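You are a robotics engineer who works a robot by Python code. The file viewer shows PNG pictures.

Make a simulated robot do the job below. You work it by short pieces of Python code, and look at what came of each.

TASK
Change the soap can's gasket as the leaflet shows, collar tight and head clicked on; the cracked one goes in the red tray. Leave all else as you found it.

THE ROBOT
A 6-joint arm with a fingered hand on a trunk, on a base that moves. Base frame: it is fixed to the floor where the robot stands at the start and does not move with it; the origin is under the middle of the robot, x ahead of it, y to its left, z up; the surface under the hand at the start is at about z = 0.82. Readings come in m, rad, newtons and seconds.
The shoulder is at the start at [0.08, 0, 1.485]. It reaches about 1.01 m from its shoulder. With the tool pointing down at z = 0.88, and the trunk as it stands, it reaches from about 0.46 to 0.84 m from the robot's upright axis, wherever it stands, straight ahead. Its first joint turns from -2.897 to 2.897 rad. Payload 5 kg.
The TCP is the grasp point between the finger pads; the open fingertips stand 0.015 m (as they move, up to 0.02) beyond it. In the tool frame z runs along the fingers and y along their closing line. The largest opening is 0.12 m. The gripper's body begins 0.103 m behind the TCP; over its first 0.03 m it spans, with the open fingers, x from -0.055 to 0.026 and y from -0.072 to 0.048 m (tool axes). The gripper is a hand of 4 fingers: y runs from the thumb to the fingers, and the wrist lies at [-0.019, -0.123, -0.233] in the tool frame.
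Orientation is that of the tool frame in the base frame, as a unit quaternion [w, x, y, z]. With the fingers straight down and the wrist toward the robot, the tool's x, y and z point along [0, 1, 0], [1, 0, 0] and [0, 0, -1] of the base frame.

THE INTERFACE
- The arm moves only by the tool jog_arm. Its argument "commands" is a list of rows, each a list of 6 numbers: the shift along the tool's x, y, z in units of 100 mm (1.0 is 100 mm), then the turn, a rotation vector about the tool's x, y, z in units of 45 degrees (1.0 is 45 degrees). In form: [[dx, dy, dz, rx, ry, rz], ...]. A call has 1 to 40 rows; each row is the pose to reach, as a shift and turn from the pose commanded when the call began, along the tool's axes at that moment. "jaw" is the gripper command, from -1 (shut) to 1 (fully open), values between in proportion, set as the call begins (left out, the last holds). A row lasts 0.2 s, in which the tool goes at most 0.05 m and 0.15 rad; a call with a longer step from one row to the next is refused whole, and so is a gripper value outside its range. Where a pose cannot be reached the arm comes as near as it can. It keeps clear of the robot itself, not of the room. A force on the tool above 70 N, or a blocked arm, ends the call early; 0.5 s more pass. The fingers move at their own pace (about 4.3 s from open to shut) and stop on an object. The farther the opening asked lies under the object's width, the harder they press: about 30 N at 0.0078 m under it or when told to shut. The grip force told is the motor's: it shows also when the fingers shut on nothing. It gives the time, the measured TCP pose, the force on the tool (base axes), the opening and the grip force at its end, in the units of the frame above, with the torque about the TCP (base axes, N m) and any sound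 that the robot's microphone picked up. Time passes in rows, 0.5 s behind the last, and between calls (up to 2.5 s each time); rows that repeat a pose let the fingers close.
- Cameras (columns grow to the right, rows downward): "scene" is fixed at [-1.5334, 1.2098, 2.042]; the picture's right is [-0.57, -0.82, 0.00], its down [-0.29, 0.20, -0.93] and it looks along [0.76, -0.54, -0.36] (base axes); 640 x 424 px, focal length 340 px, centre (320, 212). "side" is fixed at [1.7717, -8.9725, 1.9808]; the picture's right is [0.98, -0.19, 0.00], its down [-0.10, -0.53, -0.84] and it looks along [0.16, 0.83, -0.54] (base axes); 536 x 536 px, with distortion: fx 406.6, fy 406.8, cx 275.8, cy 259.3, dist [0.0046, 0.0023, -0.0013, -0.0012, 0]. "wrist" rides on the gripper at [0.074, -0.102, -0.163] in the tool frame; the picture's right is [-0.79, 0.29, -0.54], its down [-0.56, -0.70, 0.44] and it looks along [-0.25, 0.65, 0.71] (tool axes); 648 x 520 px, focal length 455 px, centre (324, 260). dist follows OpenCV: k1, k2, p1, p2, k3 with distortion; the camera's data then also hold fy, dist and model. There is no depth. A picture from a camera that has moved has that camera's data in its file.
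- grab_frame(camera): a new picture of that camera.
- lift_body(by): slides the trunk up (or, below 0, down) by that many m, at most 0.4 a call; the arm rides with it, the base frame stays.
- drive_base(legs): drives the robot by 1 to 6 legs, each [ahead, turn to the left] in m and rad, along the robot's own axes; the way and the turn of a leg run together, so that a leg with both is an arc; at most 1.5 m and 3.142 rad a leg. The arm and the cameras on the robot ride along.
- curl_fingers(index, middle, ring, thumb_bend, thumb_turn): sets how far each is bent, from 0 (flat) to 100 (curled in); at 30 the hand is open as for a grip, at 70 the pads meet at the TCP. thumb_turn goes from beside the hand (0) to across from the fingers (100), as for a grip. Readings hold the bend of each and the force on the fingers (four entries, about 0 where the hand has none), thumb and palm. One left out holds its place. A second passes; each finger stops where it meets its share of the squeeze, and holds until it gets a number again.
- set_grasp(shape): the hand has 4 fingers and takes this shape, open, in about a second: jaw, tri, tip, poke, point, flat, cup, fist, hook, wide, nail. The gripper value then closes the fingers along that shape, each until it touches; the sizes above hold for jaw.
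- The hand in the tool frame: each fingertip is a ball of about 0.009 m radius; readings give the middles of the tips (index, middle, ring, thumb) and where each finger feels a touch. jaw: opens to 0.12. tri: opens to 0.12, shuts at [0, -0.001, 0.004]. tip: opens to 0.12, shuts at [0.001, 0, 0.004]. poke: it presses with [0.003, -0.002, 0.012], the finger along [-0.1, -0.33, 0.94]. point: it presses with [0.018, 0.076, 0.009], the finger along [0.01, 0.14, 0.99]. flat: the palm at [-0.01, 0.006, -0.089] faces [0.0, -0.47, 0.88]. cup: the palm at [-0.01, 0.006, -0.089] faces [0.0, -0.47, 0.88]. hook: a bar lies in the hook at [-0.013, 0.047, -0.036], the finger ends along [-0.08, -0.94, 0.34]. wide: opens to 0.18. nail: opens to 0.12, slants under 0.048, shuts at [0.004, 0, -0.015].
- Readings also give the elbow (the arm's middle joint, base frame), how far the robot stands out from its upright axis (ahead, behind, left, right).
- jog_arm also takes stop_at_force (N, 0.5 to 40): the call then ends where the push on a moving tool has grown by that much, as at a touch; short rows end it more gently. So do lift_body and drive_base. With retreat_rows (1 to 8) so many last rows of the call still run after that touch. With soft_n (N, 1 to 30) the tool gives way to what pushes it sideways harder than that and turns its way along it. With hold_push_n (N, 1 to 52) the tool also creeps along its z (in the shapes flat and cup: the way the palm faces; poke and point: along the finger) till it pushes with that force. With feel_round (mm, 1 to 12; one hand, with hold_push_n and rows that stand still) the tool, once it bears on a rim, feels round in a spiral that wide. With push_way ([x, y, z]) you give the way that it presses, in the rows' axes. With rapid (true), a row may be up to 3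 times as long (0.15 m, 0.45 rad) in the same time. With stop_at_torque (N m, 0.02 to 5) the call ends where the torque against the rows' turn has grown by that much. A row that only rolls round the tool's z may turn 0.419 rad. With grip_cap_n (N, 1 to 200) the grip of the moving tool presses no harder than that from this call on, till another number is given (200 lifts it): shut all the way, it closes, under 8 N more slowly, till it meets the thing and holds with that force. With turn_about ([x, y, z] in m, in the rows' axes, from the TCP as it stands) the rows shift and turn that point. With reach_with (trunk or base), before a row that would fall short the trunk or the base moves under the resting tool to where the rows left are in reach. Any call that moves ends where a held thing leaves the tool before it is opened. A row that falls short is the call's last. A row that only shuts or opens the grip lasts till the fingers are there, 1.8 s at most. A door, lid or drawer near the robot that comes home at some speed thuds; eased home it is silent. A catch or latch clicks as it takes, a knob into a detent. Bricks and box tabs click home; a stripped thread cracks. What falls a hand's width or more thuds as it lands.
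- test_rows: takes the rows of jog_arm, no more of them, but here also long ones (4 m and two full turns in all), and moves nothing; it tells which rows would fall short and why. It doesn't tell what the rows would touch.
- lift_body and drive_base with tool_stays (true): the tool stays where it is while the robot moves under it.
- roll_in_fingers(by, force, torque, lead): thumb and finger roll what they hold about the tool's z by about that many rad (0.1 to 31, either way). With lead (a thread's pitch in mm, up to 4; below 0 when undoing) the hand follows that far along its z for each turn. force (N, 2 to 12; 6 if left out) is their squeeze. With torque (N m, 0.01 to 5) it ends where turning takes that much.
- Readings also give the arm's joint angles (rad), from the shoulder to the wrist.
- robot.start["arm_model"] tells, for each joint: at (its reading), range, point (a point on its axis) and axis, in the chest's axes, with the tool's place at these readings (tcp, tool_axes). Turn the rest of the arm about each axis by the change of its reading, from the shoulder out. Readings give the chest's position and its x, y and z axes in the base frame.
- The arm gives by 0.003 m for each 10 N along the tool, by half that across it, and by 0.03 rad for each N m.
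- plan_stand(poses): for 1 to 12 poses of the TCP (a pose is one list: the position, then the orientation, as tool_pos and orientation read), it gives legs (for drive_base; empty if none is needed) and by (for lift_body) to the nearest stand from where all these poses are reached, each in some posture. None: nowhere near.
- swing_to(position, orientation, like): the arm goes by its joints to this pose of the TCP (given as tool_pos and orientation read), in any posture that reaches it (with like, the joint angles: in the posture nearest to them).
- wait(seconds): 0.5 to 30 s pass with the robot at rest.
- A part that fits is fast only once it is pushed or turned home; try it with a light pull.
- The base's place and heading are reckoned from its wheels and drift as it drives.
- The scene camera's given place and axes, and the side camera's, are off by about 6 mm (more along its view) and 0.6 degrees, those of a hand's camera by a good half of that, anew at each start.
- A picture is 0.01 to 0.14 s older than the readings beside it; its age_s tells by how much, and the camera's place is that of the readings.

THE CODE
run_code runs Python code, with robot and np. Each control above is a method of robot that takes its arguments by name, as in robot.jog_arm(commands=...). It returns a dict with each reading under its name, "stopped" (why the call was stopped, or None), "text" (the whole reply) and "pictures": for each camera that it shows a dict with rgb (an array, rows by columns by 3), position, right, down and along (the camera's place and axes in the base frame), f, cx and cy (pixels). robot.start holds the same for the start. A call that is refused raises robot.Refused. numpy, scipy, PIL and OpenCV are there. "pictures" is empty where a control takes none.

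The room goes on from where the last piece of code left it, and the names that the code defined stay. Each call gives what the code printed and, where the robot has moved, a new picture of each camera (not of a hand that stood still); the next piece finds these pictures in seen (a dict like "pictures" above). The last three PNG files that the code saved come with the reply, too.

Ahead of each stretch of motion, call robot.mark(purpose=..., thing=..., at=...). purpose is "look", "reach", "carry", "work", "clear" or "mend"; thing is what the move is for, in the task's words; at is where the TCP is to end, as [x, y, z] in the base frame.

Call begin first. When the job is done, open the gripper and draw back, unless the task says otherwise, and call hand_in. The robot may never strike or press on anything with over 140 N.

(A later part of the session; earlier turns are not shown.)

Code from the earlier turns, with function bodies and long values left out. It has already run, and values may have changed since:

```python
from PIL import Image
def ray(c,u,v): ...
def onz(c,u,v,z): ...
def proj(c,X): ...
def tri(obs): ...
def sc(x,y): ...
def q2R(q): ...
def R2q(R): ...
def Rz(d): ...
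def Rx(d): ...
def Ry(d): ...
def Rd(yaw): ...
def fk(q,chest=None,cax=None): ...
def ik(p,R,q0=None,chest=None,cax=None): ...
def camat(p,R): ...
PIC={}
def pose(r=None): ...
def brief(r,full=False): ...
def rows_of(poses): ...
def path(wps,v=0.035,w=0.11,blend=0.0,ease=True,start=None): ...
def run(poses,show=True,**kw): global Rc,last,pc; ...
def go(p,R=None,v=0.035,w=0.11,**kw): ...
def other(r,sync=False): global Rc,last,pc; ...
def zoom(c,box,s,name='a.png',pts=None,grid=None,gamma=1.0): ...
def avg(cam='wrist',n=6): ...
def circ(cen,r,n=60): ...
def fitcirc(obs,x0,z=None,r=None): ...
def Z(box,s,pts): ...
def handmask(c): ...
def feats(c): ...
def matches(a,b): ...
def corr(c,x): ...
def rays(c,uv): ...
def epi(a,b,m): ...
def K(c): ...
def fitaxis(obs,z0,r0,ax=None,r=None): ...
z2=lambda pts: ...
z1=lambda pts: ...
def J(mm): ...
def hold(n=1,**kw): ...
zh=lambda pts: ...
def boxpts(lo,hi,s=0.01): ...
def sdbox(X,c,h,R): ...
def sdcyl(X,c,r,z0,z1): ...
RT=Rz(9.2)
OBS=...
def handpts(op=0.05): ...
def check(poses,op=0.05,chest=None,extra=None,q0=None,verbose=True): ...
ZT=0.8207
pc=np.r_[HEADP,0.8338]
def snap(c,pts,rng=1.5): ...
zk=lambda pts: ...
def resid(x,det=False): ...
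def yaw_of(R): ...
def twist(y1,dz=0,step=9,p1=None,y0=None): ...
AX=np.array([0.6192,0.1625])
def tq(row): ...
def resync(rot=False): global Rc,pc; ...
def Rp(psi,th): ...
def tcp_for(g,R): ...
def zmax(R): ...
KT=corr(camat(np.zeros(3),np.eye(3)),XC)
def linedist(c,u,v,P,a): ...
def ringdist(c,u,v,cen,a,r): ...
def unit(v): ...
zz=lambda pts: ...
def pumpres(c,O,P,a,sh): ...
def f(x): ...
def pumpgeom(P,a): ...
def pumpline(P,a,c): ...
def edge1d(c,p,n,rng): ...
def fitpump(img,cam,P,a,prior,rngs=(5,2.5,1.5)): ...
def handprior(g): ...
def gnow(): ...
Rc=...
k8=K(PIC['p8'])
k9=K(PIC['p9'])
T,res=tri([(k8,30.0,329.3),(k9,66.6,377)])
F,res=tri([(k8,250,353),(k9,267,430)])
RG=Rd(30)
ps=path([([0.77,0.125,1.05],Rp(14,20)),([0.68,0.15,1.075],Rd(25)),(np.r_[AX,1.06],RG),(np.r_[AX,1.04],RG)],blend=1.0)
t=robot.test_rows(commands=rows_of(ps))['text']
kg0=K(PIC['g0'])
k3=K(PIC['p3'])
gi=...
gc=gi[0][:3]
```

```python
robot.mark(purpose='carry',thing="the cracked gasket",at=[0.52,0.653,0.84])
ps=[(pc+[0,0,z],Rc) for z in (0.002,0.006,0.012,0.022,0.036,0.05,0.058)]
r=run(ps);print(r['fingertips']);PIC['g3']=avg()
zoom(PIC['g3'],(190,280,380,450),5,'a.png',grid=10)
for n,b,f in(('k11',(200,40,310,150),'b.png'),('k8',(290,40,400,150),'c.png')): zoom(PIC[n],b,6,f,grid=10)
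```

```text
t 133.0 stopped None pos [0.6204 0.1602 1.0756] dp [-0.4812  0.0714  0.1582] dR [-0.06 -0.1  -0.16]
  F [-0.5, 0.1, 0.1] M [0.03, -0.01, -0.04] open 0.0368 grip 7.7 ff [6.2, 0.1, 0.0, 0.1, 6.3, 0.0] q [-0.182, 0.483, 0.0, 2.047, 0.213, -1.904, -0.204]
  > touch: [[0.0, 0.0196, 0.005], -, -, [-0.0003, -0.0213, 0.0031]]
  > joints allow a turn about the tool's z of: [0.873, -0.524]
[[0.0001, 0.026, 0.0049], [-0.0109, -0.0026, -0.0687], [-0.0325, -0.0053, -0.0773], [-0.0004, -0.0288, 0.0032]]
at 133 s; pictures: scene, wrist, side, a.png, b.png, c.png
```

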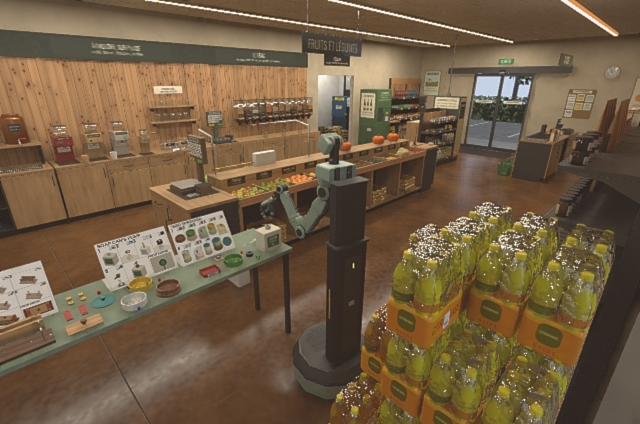

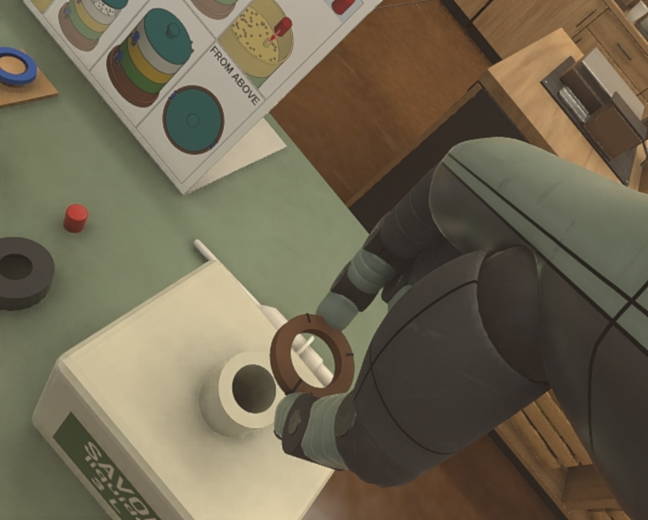

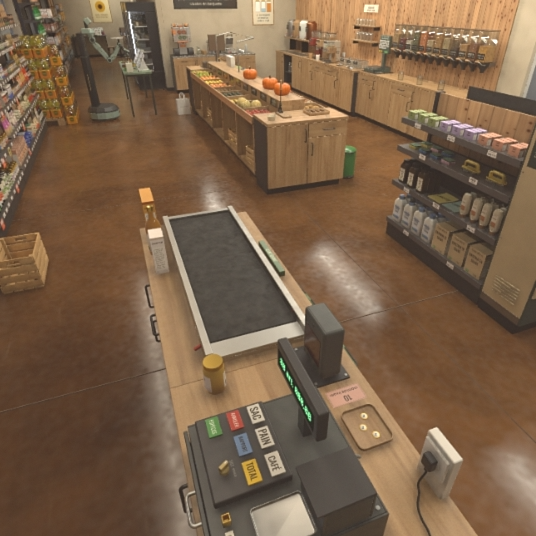

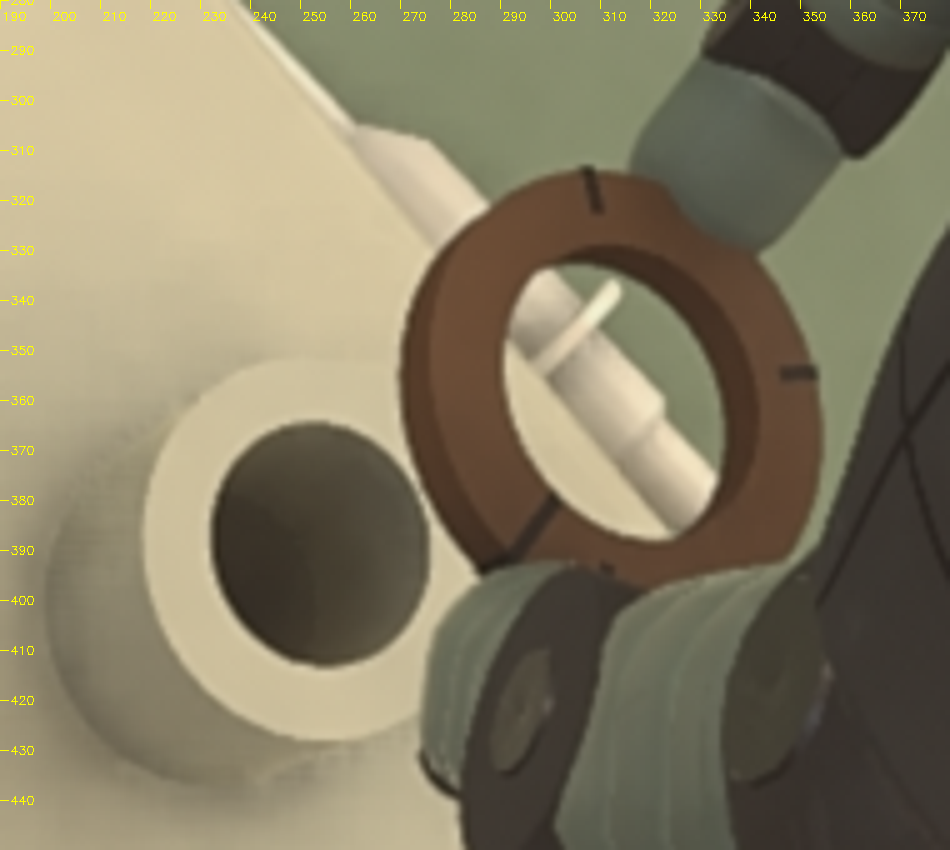

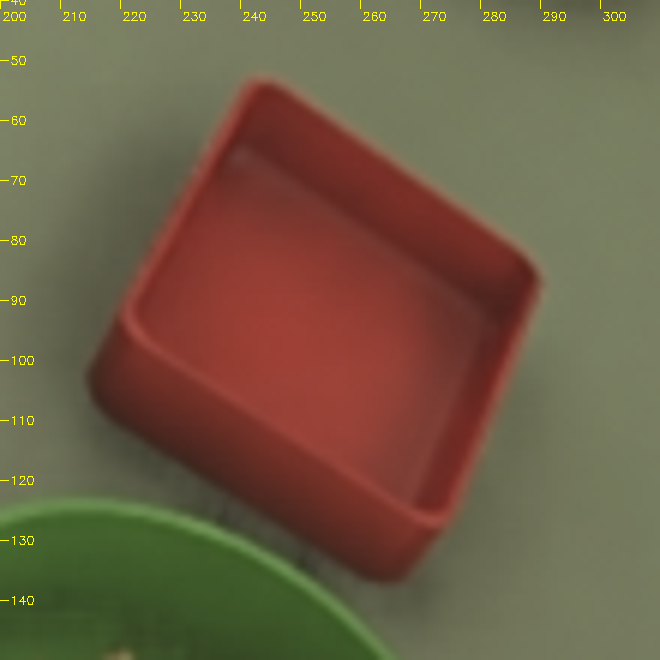

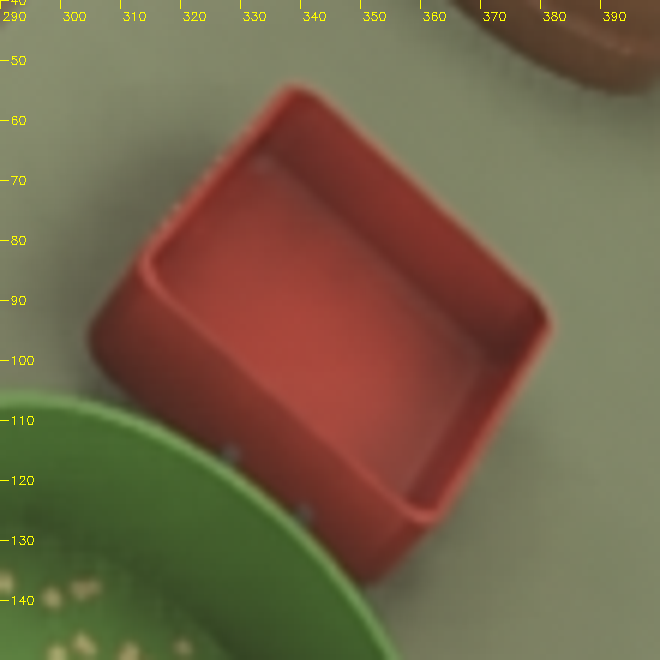

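```python
kg3=K(PIC['g3'])
NI=snap(PIC['g3'],Z((190,280),5,[(315,421),(370,437),(412,485),(430,550),(418,610),(380,652),(325,668),(270,650),(228,600),(211,535),(222,475),(260,435)]))
print('neck inner',fitcirc([(kg3,NI)],[0.62,0.16,1.012,0.013],z=1.0115))
ka=K(PIC['k11']);kb=K(PIC['k8'])
print('bottom',onz(ka,214.5,106,ZT),onz(ka,266,138,ZT),onz(kb,304,98,ZT),onz(kb,351.5,138.5,ZT))
for z in (0.843,0.847,0.85): print(z,[onz(ka,u,v,z)[:2] for u,v in((242.5,52),(291.5,84.5),(273.5,129),(219.5,94))])
TR=np.mean([onz(ka,u,v,0.847)[:2] for u,v in((242.5,52),(291.5,84.5),(273.5,129),(219.5,94))],0);print(TR)
RTr=Rd(62)
ps=path([([0.57,0.33,1.08],Rd(40)),(np.r_[TR-[0,0.02],0.96],RTr),(np.r_[TR,0.875],RTr)],v=0.04,blend=1.5)
check(ps+[(np.r_[TR,0.835],RTr)],0.05);t=robot.test_rows(commands=rows_of(ps+[(np.r_[TR,0.835],RTr)]))['text'];print(t)
if t.startswith('every'):
    r=run(ps);PIC['t0']=avg();k=K(PIC['t0'])
    zoom(k,(100,180,500,520),2.5,'a.png',pts=np.r_[proj(k,circ(np.r_[TR,0.824],0.0205)),proj(k,np.r_[TR,0.847]+np.outer([-0.052,0.052],RTr[:,1]))])
```

```text
neck inner (array([0.6179, 0.1617, 1.0115, 0.013 ]), 0.084)
bottom [0.4828 0.6001 0.8207] [0.5668 0.61   0.8207] [0.4809 0.599  0.8207] [0.5657 0.6099 0.8207]
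0.843 [array([0.468 , 0.7162]), array([0.5558, 0.729 ]), array([0.5679, 0.6095]), array([0.4809, 0.6007])]
0.847 [array([0.4687, 0.7101]), array([0.5556, 0.7228]), array([0.5677, 0.6045]), array([0.4815, 0.5957])]
0.85 [array([0.4692, 0.7056]), array([0.5555, 0.7182]), array([0.5675, 0.6007]), array([0.4819, 0.592 ])]
[0.5184 0.6583]
n 18 ik err 0.0 qmin [-0.94  0.48  0.    0.41  0.08 -1.9  -0.22] qmax [-0.22  0.93  0.    2.04  0.2  -0.71 -0.1 ] maxstep 0.27
   {('hand', 'neck'): (0.046, 0), ('hand', 'table'): (-0.002, 17), ('hand', 'bowl'): (0.04, 17)}
every row is in reach
fingertips at the last pose, as now bent (base frame): [[0.531, 0.681, 0.83], [0.527, 0.65, 0.904], [0.545, 0.638, 0.912], [0.505, 0.633, 0.832]]
t 136.9 stopped None pos [0.5194 0.6575 0.8753] dp [ 1.024  -0.7925  0.3   ] dR [ 0.    0.   -0.13]
  F [-0.6, 0.1, 0.5] M [0.0, 0.03, -0.01] open 0.0368 grip 8.0 ff [6.3, 0.0, 0.0, 0.0, 6.2, 0.0] q [-0.935, 0.853, 0.0, 0.691, 0.108, -0.909, -0.182]
  > touch: [[-0.0005, 0.0193, 0.0045], -, -, [0.0005, -0.0208, 0.0032]]
  > joints allow a turn about the tool's z of: [0.873, -0.349]
at 137 s; pictures: scene, wrist, side, a.png
```

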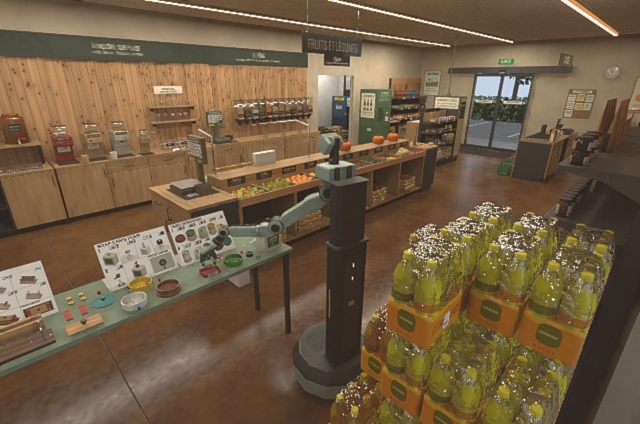

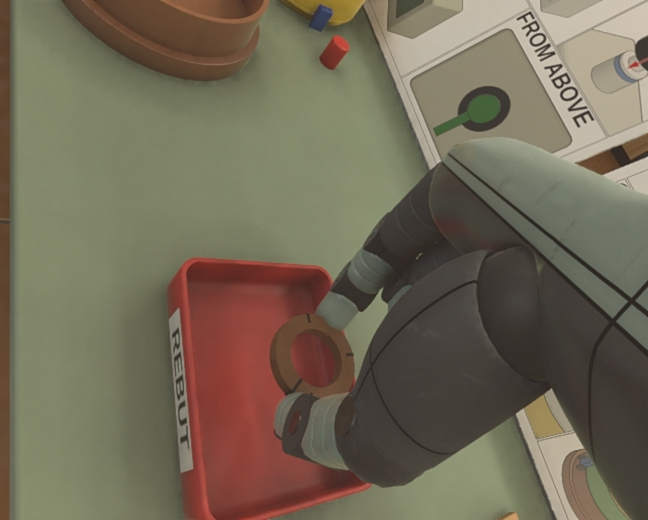

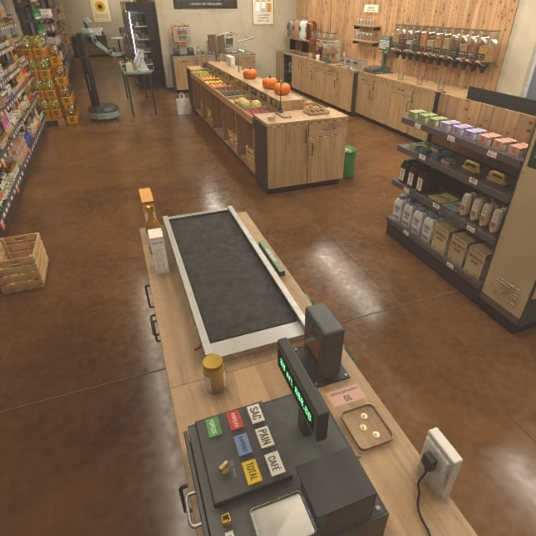

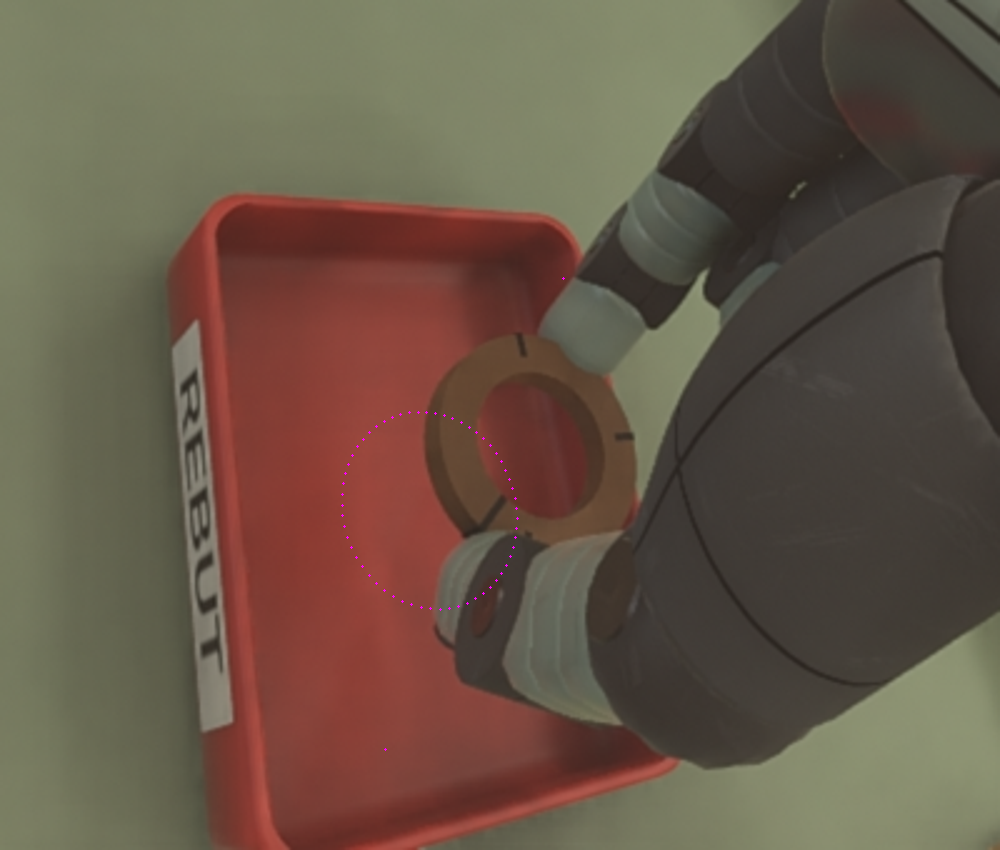

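```python
r=go(np.r_[TR+[0,0.002],0.8395],v=0.008)
robot.mark(purpose='clear',thing="the cracked gasket",at=[0.518,0.66,0.9])
r=hold(3,jaw=J(48),show=False)
r=go(np.r_[TR+[0,0.002],0.90],v=0.02);PIC['t1']=avg()
def blue(c):
    a=np.asarray(c['rgb'],float);return a[...,2]-0.5*(a[...,0]+a[...,1])
ims=[]
for n in('h_on_table','g0','k11','c1','g3','hd'):
    k=K(PIC[n]);u,v=proj(k,np.array([0.67,0.542,0.84]));b=(int(u)-40,int(v)-40,int(u)+40,int(v)+40);print(n,b)
    zoom(k,b,6,'tmp.png',grid=10);ims.append(np.array(Image.open('tmp.png')))
import os;os.remove('tmp.png')
Image.fromarray(np.vstack([np.hstack(ims[:3]),np.hstack(ims[3:])])).save('a.png')
```

```text
t 138.4 stopped None pos [0.5179 0.6596 0.8397] dp [-0.476  -0.6925  0.2   ] dR [ 0.03  0.11 -0.24]
  F [0.1, -0.2, 0.5] M [0.04, -0.02, 0.0] open 0.0355 grip 8.3 ff [6.9, 0.0, 0.1, 0.1, 6.5, 0.0] q [-0.937, 0.922, 0.0, 0.445, 0.127, -0.73, -0.208]
  > touch: [[0.0008, 0.0204, 0.0048], -, -, [0.0011, -0.0203, 0.0038]]
  > joints allow a turn about the tool's z of: [0.524, 0.0]
t 141.7 stopped None pos [0.5192 0.6596 0.9006] dp [ 0.824  -0.6925  0.6   ] dR [ 0.    0.   -0.24]
  F [0.4, -0.3, -0.3] M [-0.01, 0.02, 0.03] open 0.0492 grip 0.1 ff [0.0, 0.0, 0.0, 0.1, 0.0, 0.0] q [-0.939, 0.846, 0.0, 0.778, 0.099, -0.984, -0.169]
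  > joints allow a turn about the tool's z of: [0.873, -0.349]
h_on_table (277, 61, 357, 141)
g0 (-27, -3, 53, 77)
k11 (276, 159, 356, 239)
c1 (-14, 100, 66, 180)
g3 (-30, 23, 50, 103)
hd (335, -15, 415, 65)
at 142 s; pictures: scene, wrist, side, a.png
```

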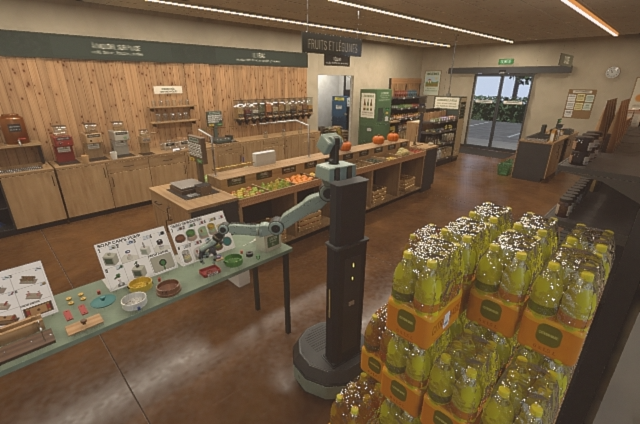

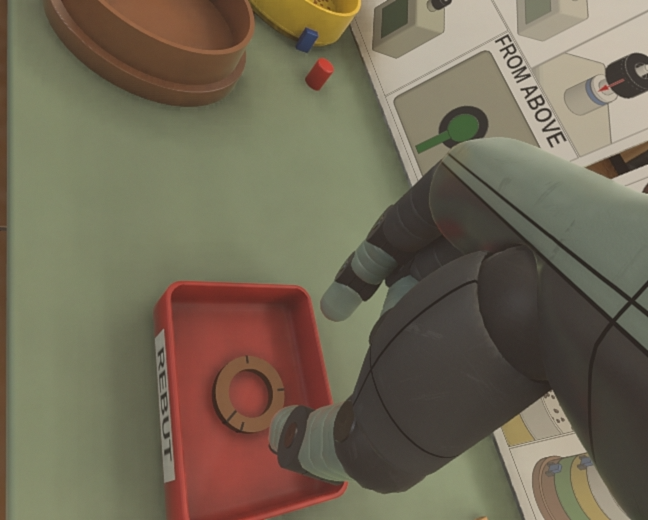

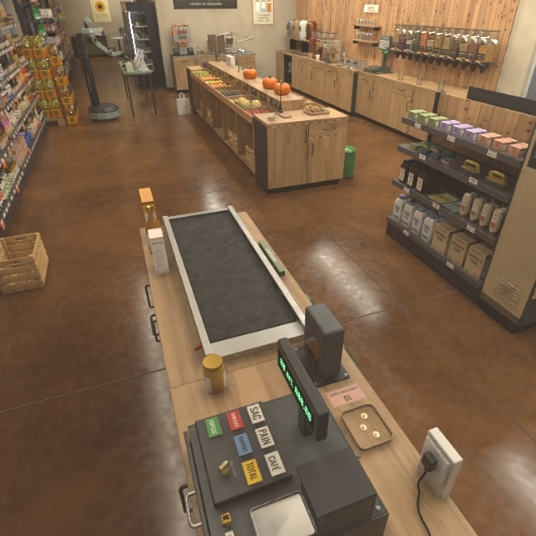

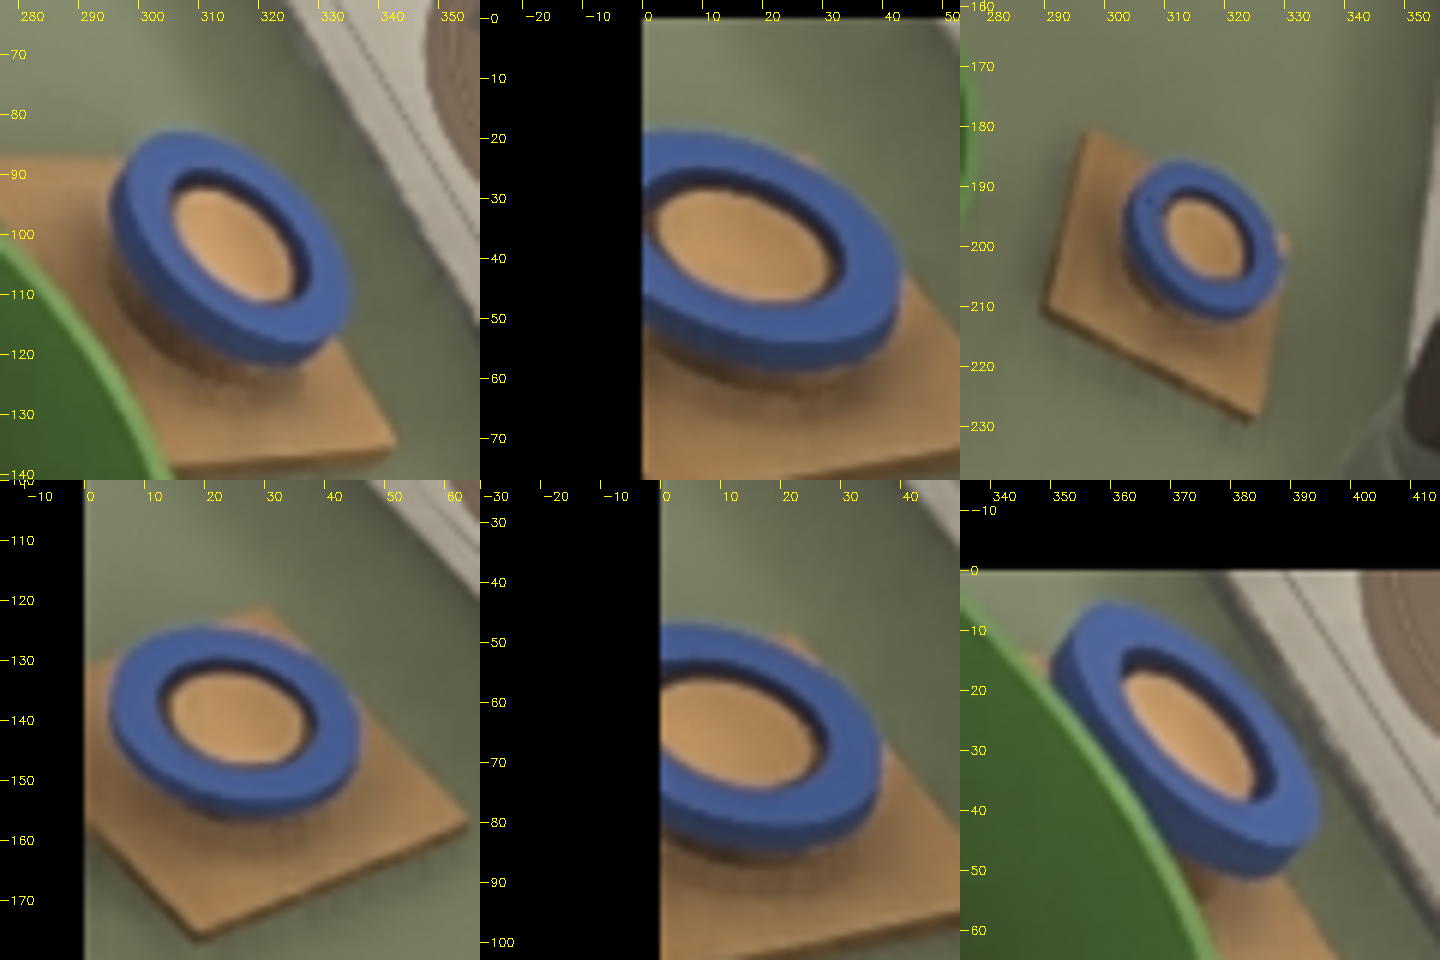

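```python
ob=[(K(PIC['h_on_table']),277+240/6,61+235/6),(K(PIC['g0']),-27+(742-480)/6,-3+237/6),(K(PIC['k11']),276+(1208-960)/6,159+234/6),(K(PIC['c1']),-14+238/6,100+(714-480)/6),(K(PIC['hd']),335+(1198-960)/6,-15+(724-480)/6)]
NG,res=tri(ob);print(NG,res)
print('leaflet edge',onz(K(PIC['t0']),517,415,0.824),onz(K(PIC['t0']),551,519,0.824),onz(K(PIC['g0']),197,178,0.824))
OBS['tray']=lambda X:sdbox(X,np.r_[TR,0.833],np.array([0.046,0.061,0.012]),Rz(7))
for y in (50,62,75,85):
    print(y);check([(NG+[0,0,0.04],Rd(y)),(NG+[0,0,0.002],Rd(y))],0.054)
    check([(np.r_[AX,z],Rd(y)) for z in (1.06,1.018)],0.054)
```

```text
[0.6714 0.5446 0.839 ] [array([ 0.5149, -0.3057]), array([-3.0837, -0.6045]), array([-0.1918,  1.4569]), array([ 1.1357, -0.1453]), array([-0.155 , -1.4825])]
leaflet edge [0.7192 0.6379 0.824 ] [0.7225 0.5701 0.824 ] [0.7718 0.3699 0.824 ]
50
n 2 ik err 0.0055 qmin [-0.69  0.94  0.    0.21  0.15 -0.83 -0.3 ] qmax [-0.69  1.04  0.    0.52  0.19 -0.6  -0.24] maxstep 0.31
   {('hand', 'bowl'): (0.011, 1), ('hand', 'table'): (0.004, 1), ('hand', 'leaf'): (0.004, 1)}
n 2 ik err 0.0 qmin [-0.12  0.44  0.    1.9   0.44 -1.91 -0.53] qmax [-0.12  0.5   0.    1.94  0.45 -1.81 -0.49] maxstep 0.09
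   {('hand', 'neck'): (0.005, 1), ('hand', 'can'): (0.027, 1)}
62
n 2 ik err 0.0143 qmin [-0.66  1.04  0.    0.21  0.38 -0.73 -0.66] qmax [-0.66  1.09  0.    0.21  0.4  -0.66 -0.63] maxstep 0.07
   {('hand', 'bowl'): (0.016, 1), ('hand', 'table'): (0.004, 1), ('hand', 'leaf'): (0.007, 1)}
n 2 ik err 0.0 qmin [-0.09  0.48  0.    1.82  0.55 -1.95 -0.71] qmax [-0.09  0.54  0.    1.86  0.57 -1.86 -0.65] maxstep 0.09
   {('hand', 'neck'): (0.005, 1), ('hand', 'can'): (0.027, 1)}
75
n 2 ik err 0.0279 qmin [-0.63  1.04  0.    0.21  0.53 -0.81 -0.98] qmax [-0.63  1.09  0.    0.21  0.55 -0.75 -0.94] maxstep 0.07
   {('hand', 'bowl'): (0.025, 1), ('hand', 'table'): (0.004, 1), ('hand', 'leaf'): (0.013, 1)}
n 2 ik err 0.0007 qmin [-0.07  0.53  0.    1.72  0.65 -2.01 -0.89] qmax [-0.07  0.59  0.    1.76  0.68 -1.93 -0.83] maxstep 0.07
   {('hand', 'neck'): (0.005, 1), ('hand', 'can'): (0.027, 1)}
85
n 2 ik err 0.0404 qmin [-0.62  1.05  0.    0.21  0.6  -0.89 -1.18] qmax [-0.62  1.1   0.    0.21  0.62 -0.83 -1.14] maxstep 0.06
   {('hand', 'bowl'): (0.034, 1), ('hand', 'table'): (0.004, 1), ('hand', 'leaf'): (0.021, 1)}
n 2 ik err 0.0167 qmin [-0.07  0.58  0.    1.64  0.71 -2.01 -1.04] qmax [-0.07  0.62  0.    1.67  0.74 -1.99 -0.98] maxstep 0.06
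   {('hand', 'neck'): (0.005, 1), ('hand', 'can'): (0.027, 1)}
at 142 s; pictures: none, as the robot has not moved
```

```python
for y,t in ((55,-20),(62,-20),(70,-20)):
    R=Rp(y,t);print(y,t);check([(NG+[0,0,0.04],R),(NG+[0,0,0.002],R)],0.054)
    check([(np.r_[AX,z],R) for z in (1.08,1.018)],0.054)
RN=Rp(62,-20)
pre=NG+[0,0,0.03]
ps=path([([0.60,0.60,0.915],Rp(62,-12)),(pre+[0,0,0.02],RN),(pre,RN)],v=0.028,blend=1.0)
check(ps,0.06);t=robot.test_rows(commands=rows_of(ps+[(NG,RN)]))['text'];print(t)
if t.startswith('every'):
    robot.mark(purpose='reach',thing="the new gasket",at=(NG+[0,0,0.002]).tolist())
    r=run(ps,jaw=J(56));print(r['fingertips']);PIC['n0']=avg();k=K(PIC['n0'])
    zoom(k,(200,290,370,450),6,'a.png',grid=10,pts=np.r_[proj(k,circ(NG,0.0205)),proj(k,circ(NG,0.013))])
```

```text
55 -20
n 2 ik err 0.0 qmin [-0.79  0.86  0.    0.39 -0.29 -0.83 -0.19] qmax [-0.79  0.94  0.    0.66 -0.23 -0.64 -0.11] maxstep 0.27
   {('hand', 'bowl'): (0.007, 1), ('hand', 'table'): (0.001, 1), ('hand', 'leaf'): (0.019, 1)}
n 2 ik err 0.0 qmin [-0.23  0.33  0.    2.06  0.2  -1.85 -0.75] qmax [-0.23  0.44  0.    2.11  0.21 -1.68 -0.72] maxstep 0.17
   {('hand', 'neck'): (0.005, 1), ('hand', 'can'): (0.024, 1)}
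62 -20
n 2 ik err 0.0 qmin [-0.77  0.84  0.    0.47 -0.12 -0.83 -0.39] qmax [-0.77  0.9   0.    0.7  -0.1  -0.65 -0.36] maxstep 0.23
   {('hand', 'bowl'): (0.009, 1), ('hand', 'table'): (0.001, 1), ('hand', 'leaf'): (0.022, 1)}
n 2 ik err 0.0 qmin [-0.19  0.34  0.    2.04  0.3  -1.86 -0.86] qmax [-0.19  0.45  0.    2.09  0.31 -1.7  -0.81] maxstep 0.16
   {('hand', 'neck'): (0.005, 1), ('hand', 'can'): (0.024, 1)}
70 -20
n 2 ik err 0.0 qmin [-0.74  0.83  0.    0.49  0.05 -0.83 -0.63] qmax [-0.74  0.89  0.    0.71  0.06 -0.66 -0.62] maxstep 0.22
   {('hand', 'bowl'): (0.013, 1), ('hand', 'table'): (0.001, 1), ('hand', 'leaf'): (0.026, 1)}
n 2 ik err 0.0 qmin [-0.15  0.36  0.    2.01  0.41 -1.89 -0.98] qmax [-0.15  0.47  0.    2.06  0.43 -1.74 -0.91] maxstep 0.15
   {('hand', 'neck'): (0.005, 1), ('hand', 'can'): (0.024, 1)}
n 10 ik err 0.0 qmin [-0.93  0.82  0.    0.65 -0.11 -1.01 -0.39] qmax [-0.77  0.85  0.    0.84  0.09 -0.79 -0.19] maxstep 0.05
   {('hand', 'tray'): (0.042, 0), ('hand', 'bowl'): (0.023, 9), ('hand', 'table'): (0.029, 9), ('hand', 'leaf'): (0.034, 9)}
every row is in reach
fingertips at the last pose, as now bent (base frame): [[0.689, 0.573, 0.835], [0.663, 0.545, 0.896], [0.675, 0.533, 0.913], [0.656, 0.513, 0.836]]
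t 144.2 stopped None pos [0.6704 0.5447 0.8681] dp [-1.0367  0.1167 -0.8639] dR [ 0.14  0.01 -0.08]
  F [-0.3, 0.0, 0.1] M [0.03, 0.03, -0.02] open 0.0553 grip 0.0 ff [0.0, 0.0, 0.0, 0.0, 0.0, 0.0] q [-0.771, 0.845, 0.0, 0.663, -0.105, -0.792, -0.38]
  > joints allow a turn about the tool's z of: [0.873, -0.349]
[[0.0, 0.0374, 0.0051], [-0.0123, -0.0038, -0.0555], [-0.0329, -0.0087, -0.0664], [0.0001, -0.0385, 0.0025]]
at 144 s; pictures: scene, wrist, side, a.png
```

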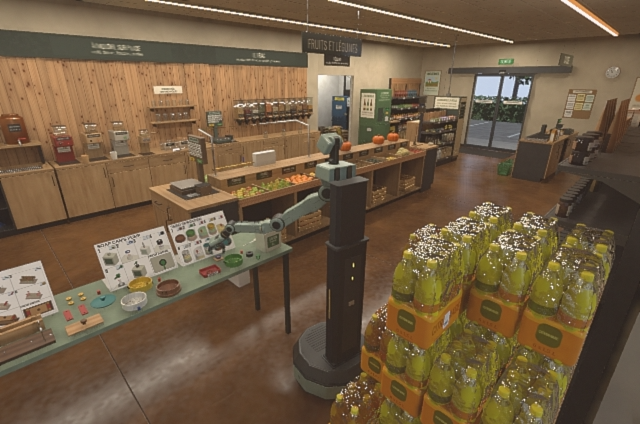

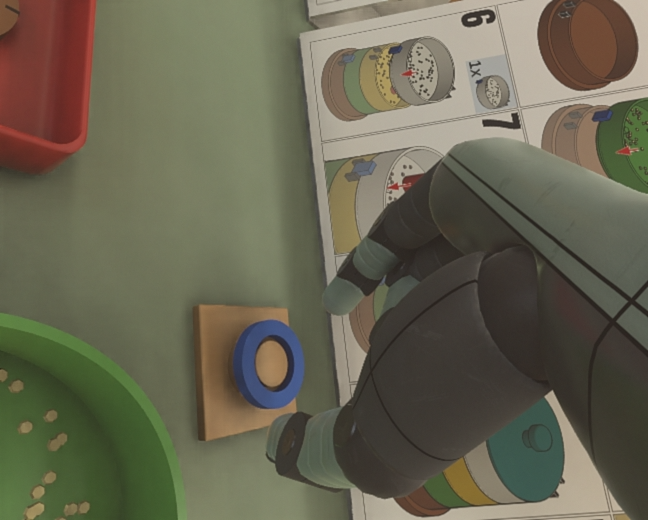

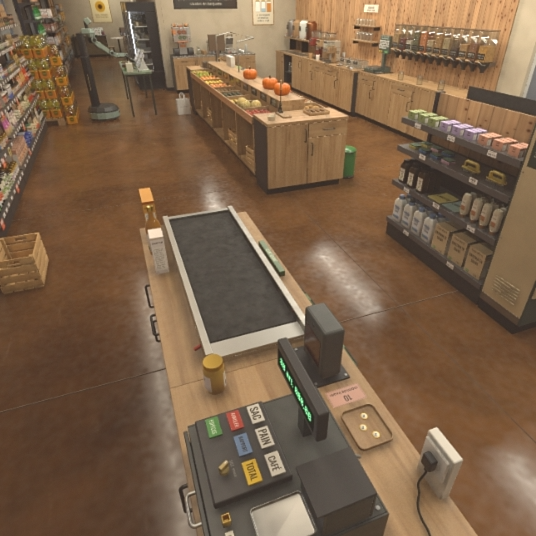

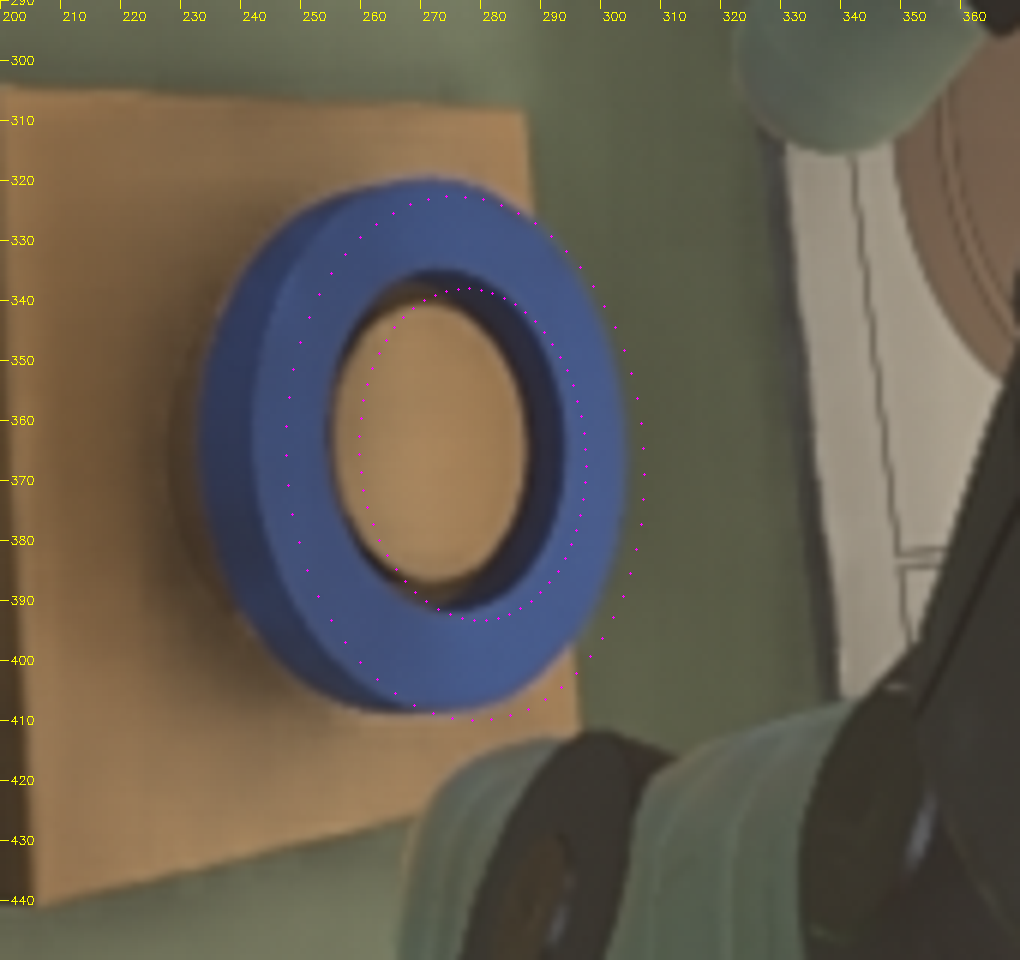

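```python
# ring radii from the old gasket in the hand
zz=lambda pts:snap(PIC['g3'],Z((190,280),5,pts))
gO=zz([(775,270),(805,335),(822,420),(816,500),(797,545),(560,171),(610,172)]);gI=zz([(525,280),(505,330),(507,410),(545,480),(600,527),(660,541),(620,244),(690,272),(740,335),(759,410)])
for z in (0.0005,0.0015,0.0025): print(z,fitcirc([(KT,gO)],[0,0,0,0.02],z=z),fitcirc([(KT,gI)],[0,0,0,0.013],z=z))
kn=K(PIC['n0']);zz=lambda pts:snap(PIC['n0'],Z((200,290),6,pts),1.0)
nO=zz([(440,177),(500,197),(560,255),(605,340),(626,450),(615,560),(565,655),(510,697),(460,711),(252,430),(268,310),(275,565)])
nI=zz([(440,268),(490,285),(535,340),(564,440),(550,540),(510,595),(455,613),(328,430)])
print(fitcirc([(kn,nO)],np.r_[NG,0.02],z=0.839),fitcirc([(kn,nI)],np.r_[NG,0.013],z=0.839))
cI=fitcirc([(kn,nO)],np.r_[NG,0.013],z=0.839)[0][:3]
NG2,res=tri(ob+[(kn,*proj(kn,cI))]*4);print(NG2,res)
print('card corner',tri([(kn,206.5,441),(K(PIC['k11']),289.7,210),(K(PIC['c1']),19.5,175.5)]))
```

```text
0.0005 (array([ 0.0028, -0.0015,  0.0005,  0.02  ]), 0.025) (array([ 0.0029, -0.0015,  0.0005,  0.013 ]), 0.067)
0.0015 (array([ 0.0023, -0.0009,  0.0015,  0.0201]), 0.025) (array([ 0.0024, -0.0009,  0.0015,  0.0131]), 0.068)
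0.0025 (array([ 0.0019, -0.0003,  0.0025,  0.0203]), 0.025) (array([ 0.002 , -0.0003,  0.0025,  0.0132]), 0.068)
(array([0.6686, 0.5454, 0.839 , 0.0209]), 0.143) (array([0.6687, 0.5454, 0.839 , 0.0132]), 0.09)
[0.6717 0.5458 0.8373] [array([-0.6928, -0.0502]), array([-3.5163, -0.1749]), array([-0.4573,  1.6476]), array([ 0.6734, -0.0998]), array([-1.8264, -0.8378]), array([2.0058, 0.1019]), array([2.0058, 0.1019]), array([2.0058, 0.1019]), array([2.0058, 0.1019])]
card corner (array([0.6455, 0.5113, 0.8222]), [array([ 2.0019, -0.0023]), array([-0.201 ,  0.5129]), array([-1.0436, -0.1631])])
at 144 s; pictures: none, as the robot has not moved
```

```python
cc=(onz(kn,287.3,307.8,0.8227)+onz(kn,206.5,441,0.8227))/2;print(cc,onz(kn,200.5,304.3,0.8227))
sol=fitaxis([(kn,nO)],0.839,0.0205,ax=cc[:2]);print(sol)
zg=float(np.clip(sol[0][0],0.838,0.841))
NG=fitcirc([(kn,nO)],np.r_[NG,0.02],z=zg)[0][:3];print(NG)
tgt=NG-[0,0,0.0022]-RN@[0.0003,-0.0008,0.0040]
r=go(tgt,RN,v=0.007);PIC['n1']=avg();k=K(PIC['n1']);p,R=pose();print('ring centre in tool',R.T@(NG-[0,0,0.0025]-p))
zoom(k,(230,280,390,440),6,'a.png',grid=10,pts=np.r_[proj(k,circ(NG,0.0207)),proj(k,circ(NG,0.0131))])
```

```text
[0.6688 0.5456 0.8227] [0.635  0.5704 0.8227]
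(array([0.8388, 0.0209]), 0.183)
[0.6688 0.5454 0.8388]
t 145.7 stopped None pos [0.6671 0.5449 0.841 ] dp [-1.0974 -1.7489  0.5644] dR [ 0.11 -0.1  -0.08]
  F [0.4, -1.0, 0.3] M [-0.01, -0.03, 0.01] open 0.0553 grip 0.1 ff [0.5, 0.0, 0.0, 0.0, 0.0, 0.0] q [-0.775, 0.885, 0.0, 0.497, -0.124, -0.667, -0.354]
  > touch: [[0.001, 0.0393, 0.0157], -, -, -]
  > joints allow a turn about the tool's z of: [0.524, -0.175]
ring centre in tool [0.0005 0.0012 0.0049]
at 146 s; pictures: scene, wrist, side, a.png
```

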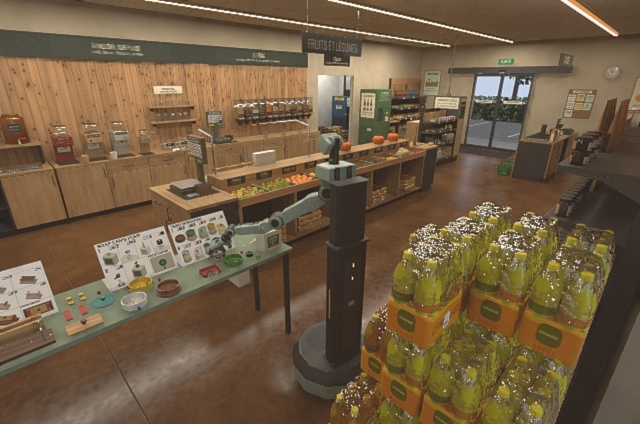

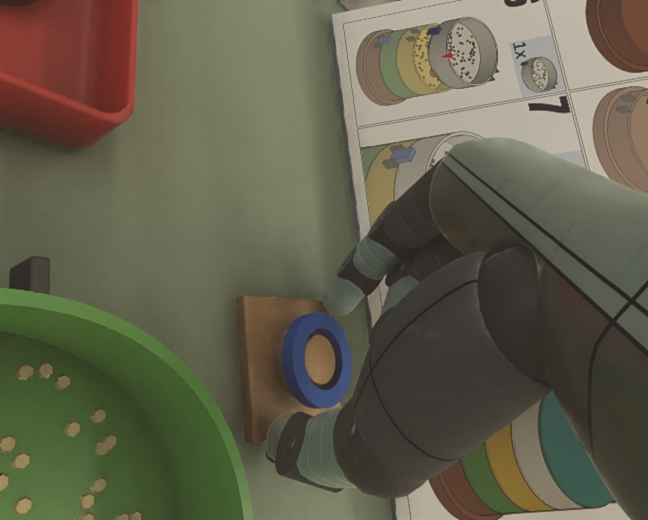

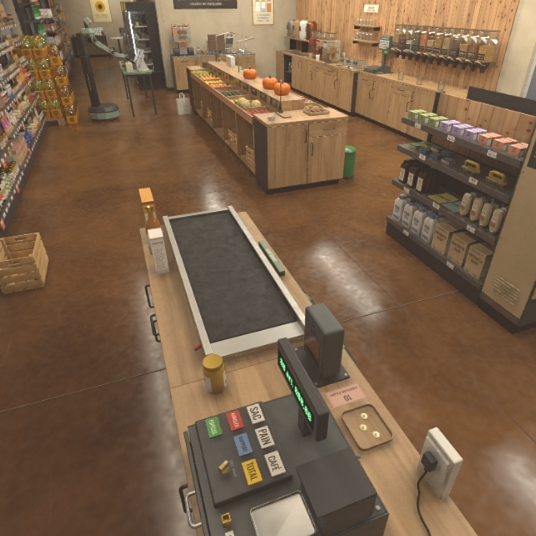

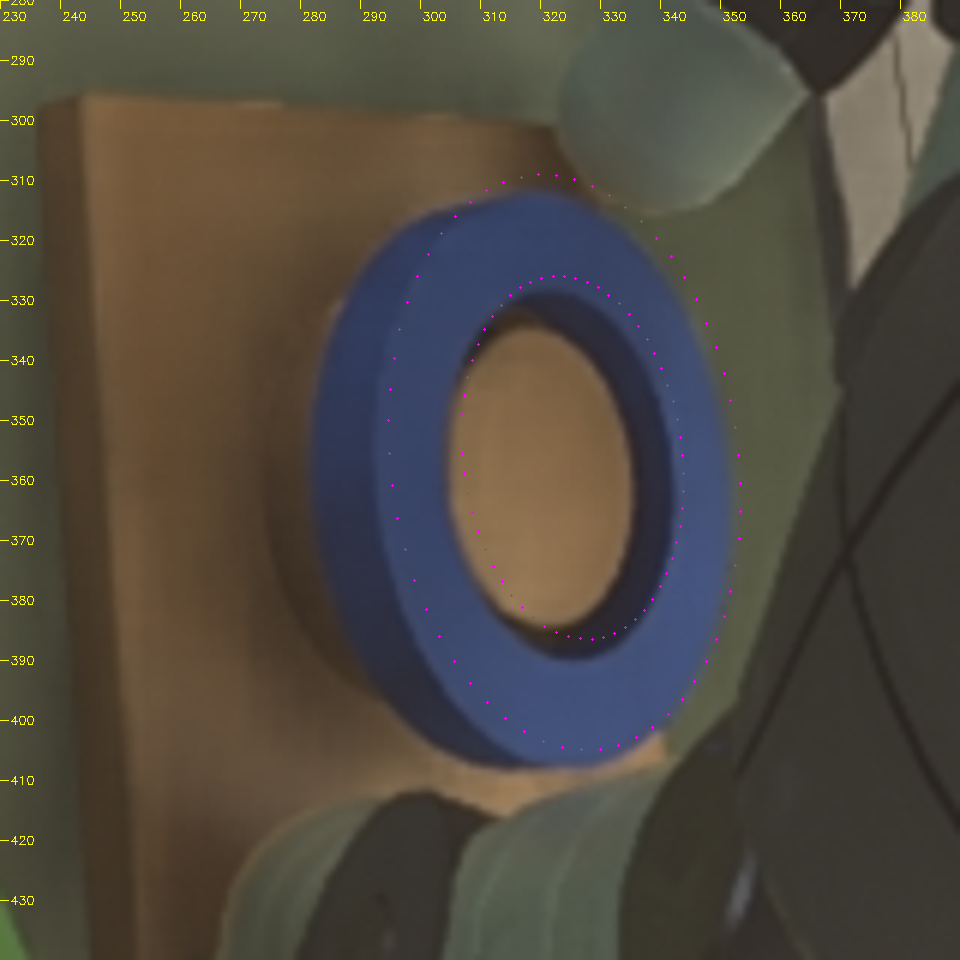

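```python
k=K(PIC['n1']);zz=lambda pts:snap(PIC['n1'],Z((230,280),6,pts),1.0)
nO1=zz([(540,189),(680,295),(715,385),(731,500),(718,620),(680,710),(640,752),(590,767),(374,450),(392,320),(400,600)])
nI1=zz([(545,292),(600,315),(648,385),(673,490),(660,590),(620,645),(570,660),(446,460)])
a=fitcirc([(k,nO1)],np.r_[NG,0.02],z=0.841);b=fitcirc([(k,nI1)],np.r_[NG,0.013],z=0.841);print(a,b)
p,R=pose();ct=R.T@(a[0][:3]-[0,0,0.0025]-p);print('centre in tool',ct)
d=R@(ct-[0.0003,-0.0008,0.0038]);print(d)
if np.linalg.norm(d)<0.005:
    r=run([(pc+d*0.6,Rc),(pc+d,Rc)]+[(pc+d,Rc)]*5,jaw=-1,grip_cap_n=8);print(r['fingertips']);PIC['n2']=avg()
    zoom(PIC['n2'],(230,280,390,440),6,'a.png',grid=10)
```

```text
(array([0.6647, 0.5435, 0.841 , 0.0204]), 0.116) (array([0.6647, 0.5435, 0.841 , 0.0129]), 0.029)
centre in tool [ 0.0023 -0.0023  0.0018]
[-0.003  -0.0002  0.0012]
t 147.5 stopped None pos [0.6644 0.5461 0.8411] dp [-0.8344 -0.371  -0.5104] dR [ 0.26 -0.02 -0.17]
  F [1.0, 2.5, 1.9] M [0.06, -0.03, -0.01] open 0.0355 grip 8.1 ff [7.3, 0.1, 0.0, 0.0, 3.3, 0.1] q [-0.777, 0.866, 0.0, 0.541, -0.122, -0.688, -0.354]
  > mean force: [0.57, 1.18, 2.09]
  > touch: [[0.0017, 0.0185, 0.0081], -, -, [-0.0012, -0.0241, 0.0043]]
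  > joints allow a turn about the tool's z of: [0.698, -0.175]
[[0.001, 0.023, 0.0055], [-0.0118, -0.0038, -0.0575], [-0.0324, -0.0087, -0.0669], [-0.0005, -0.0328, 0.0029]]
at 147 s; pictures: scene, wrist, side, a.png
```

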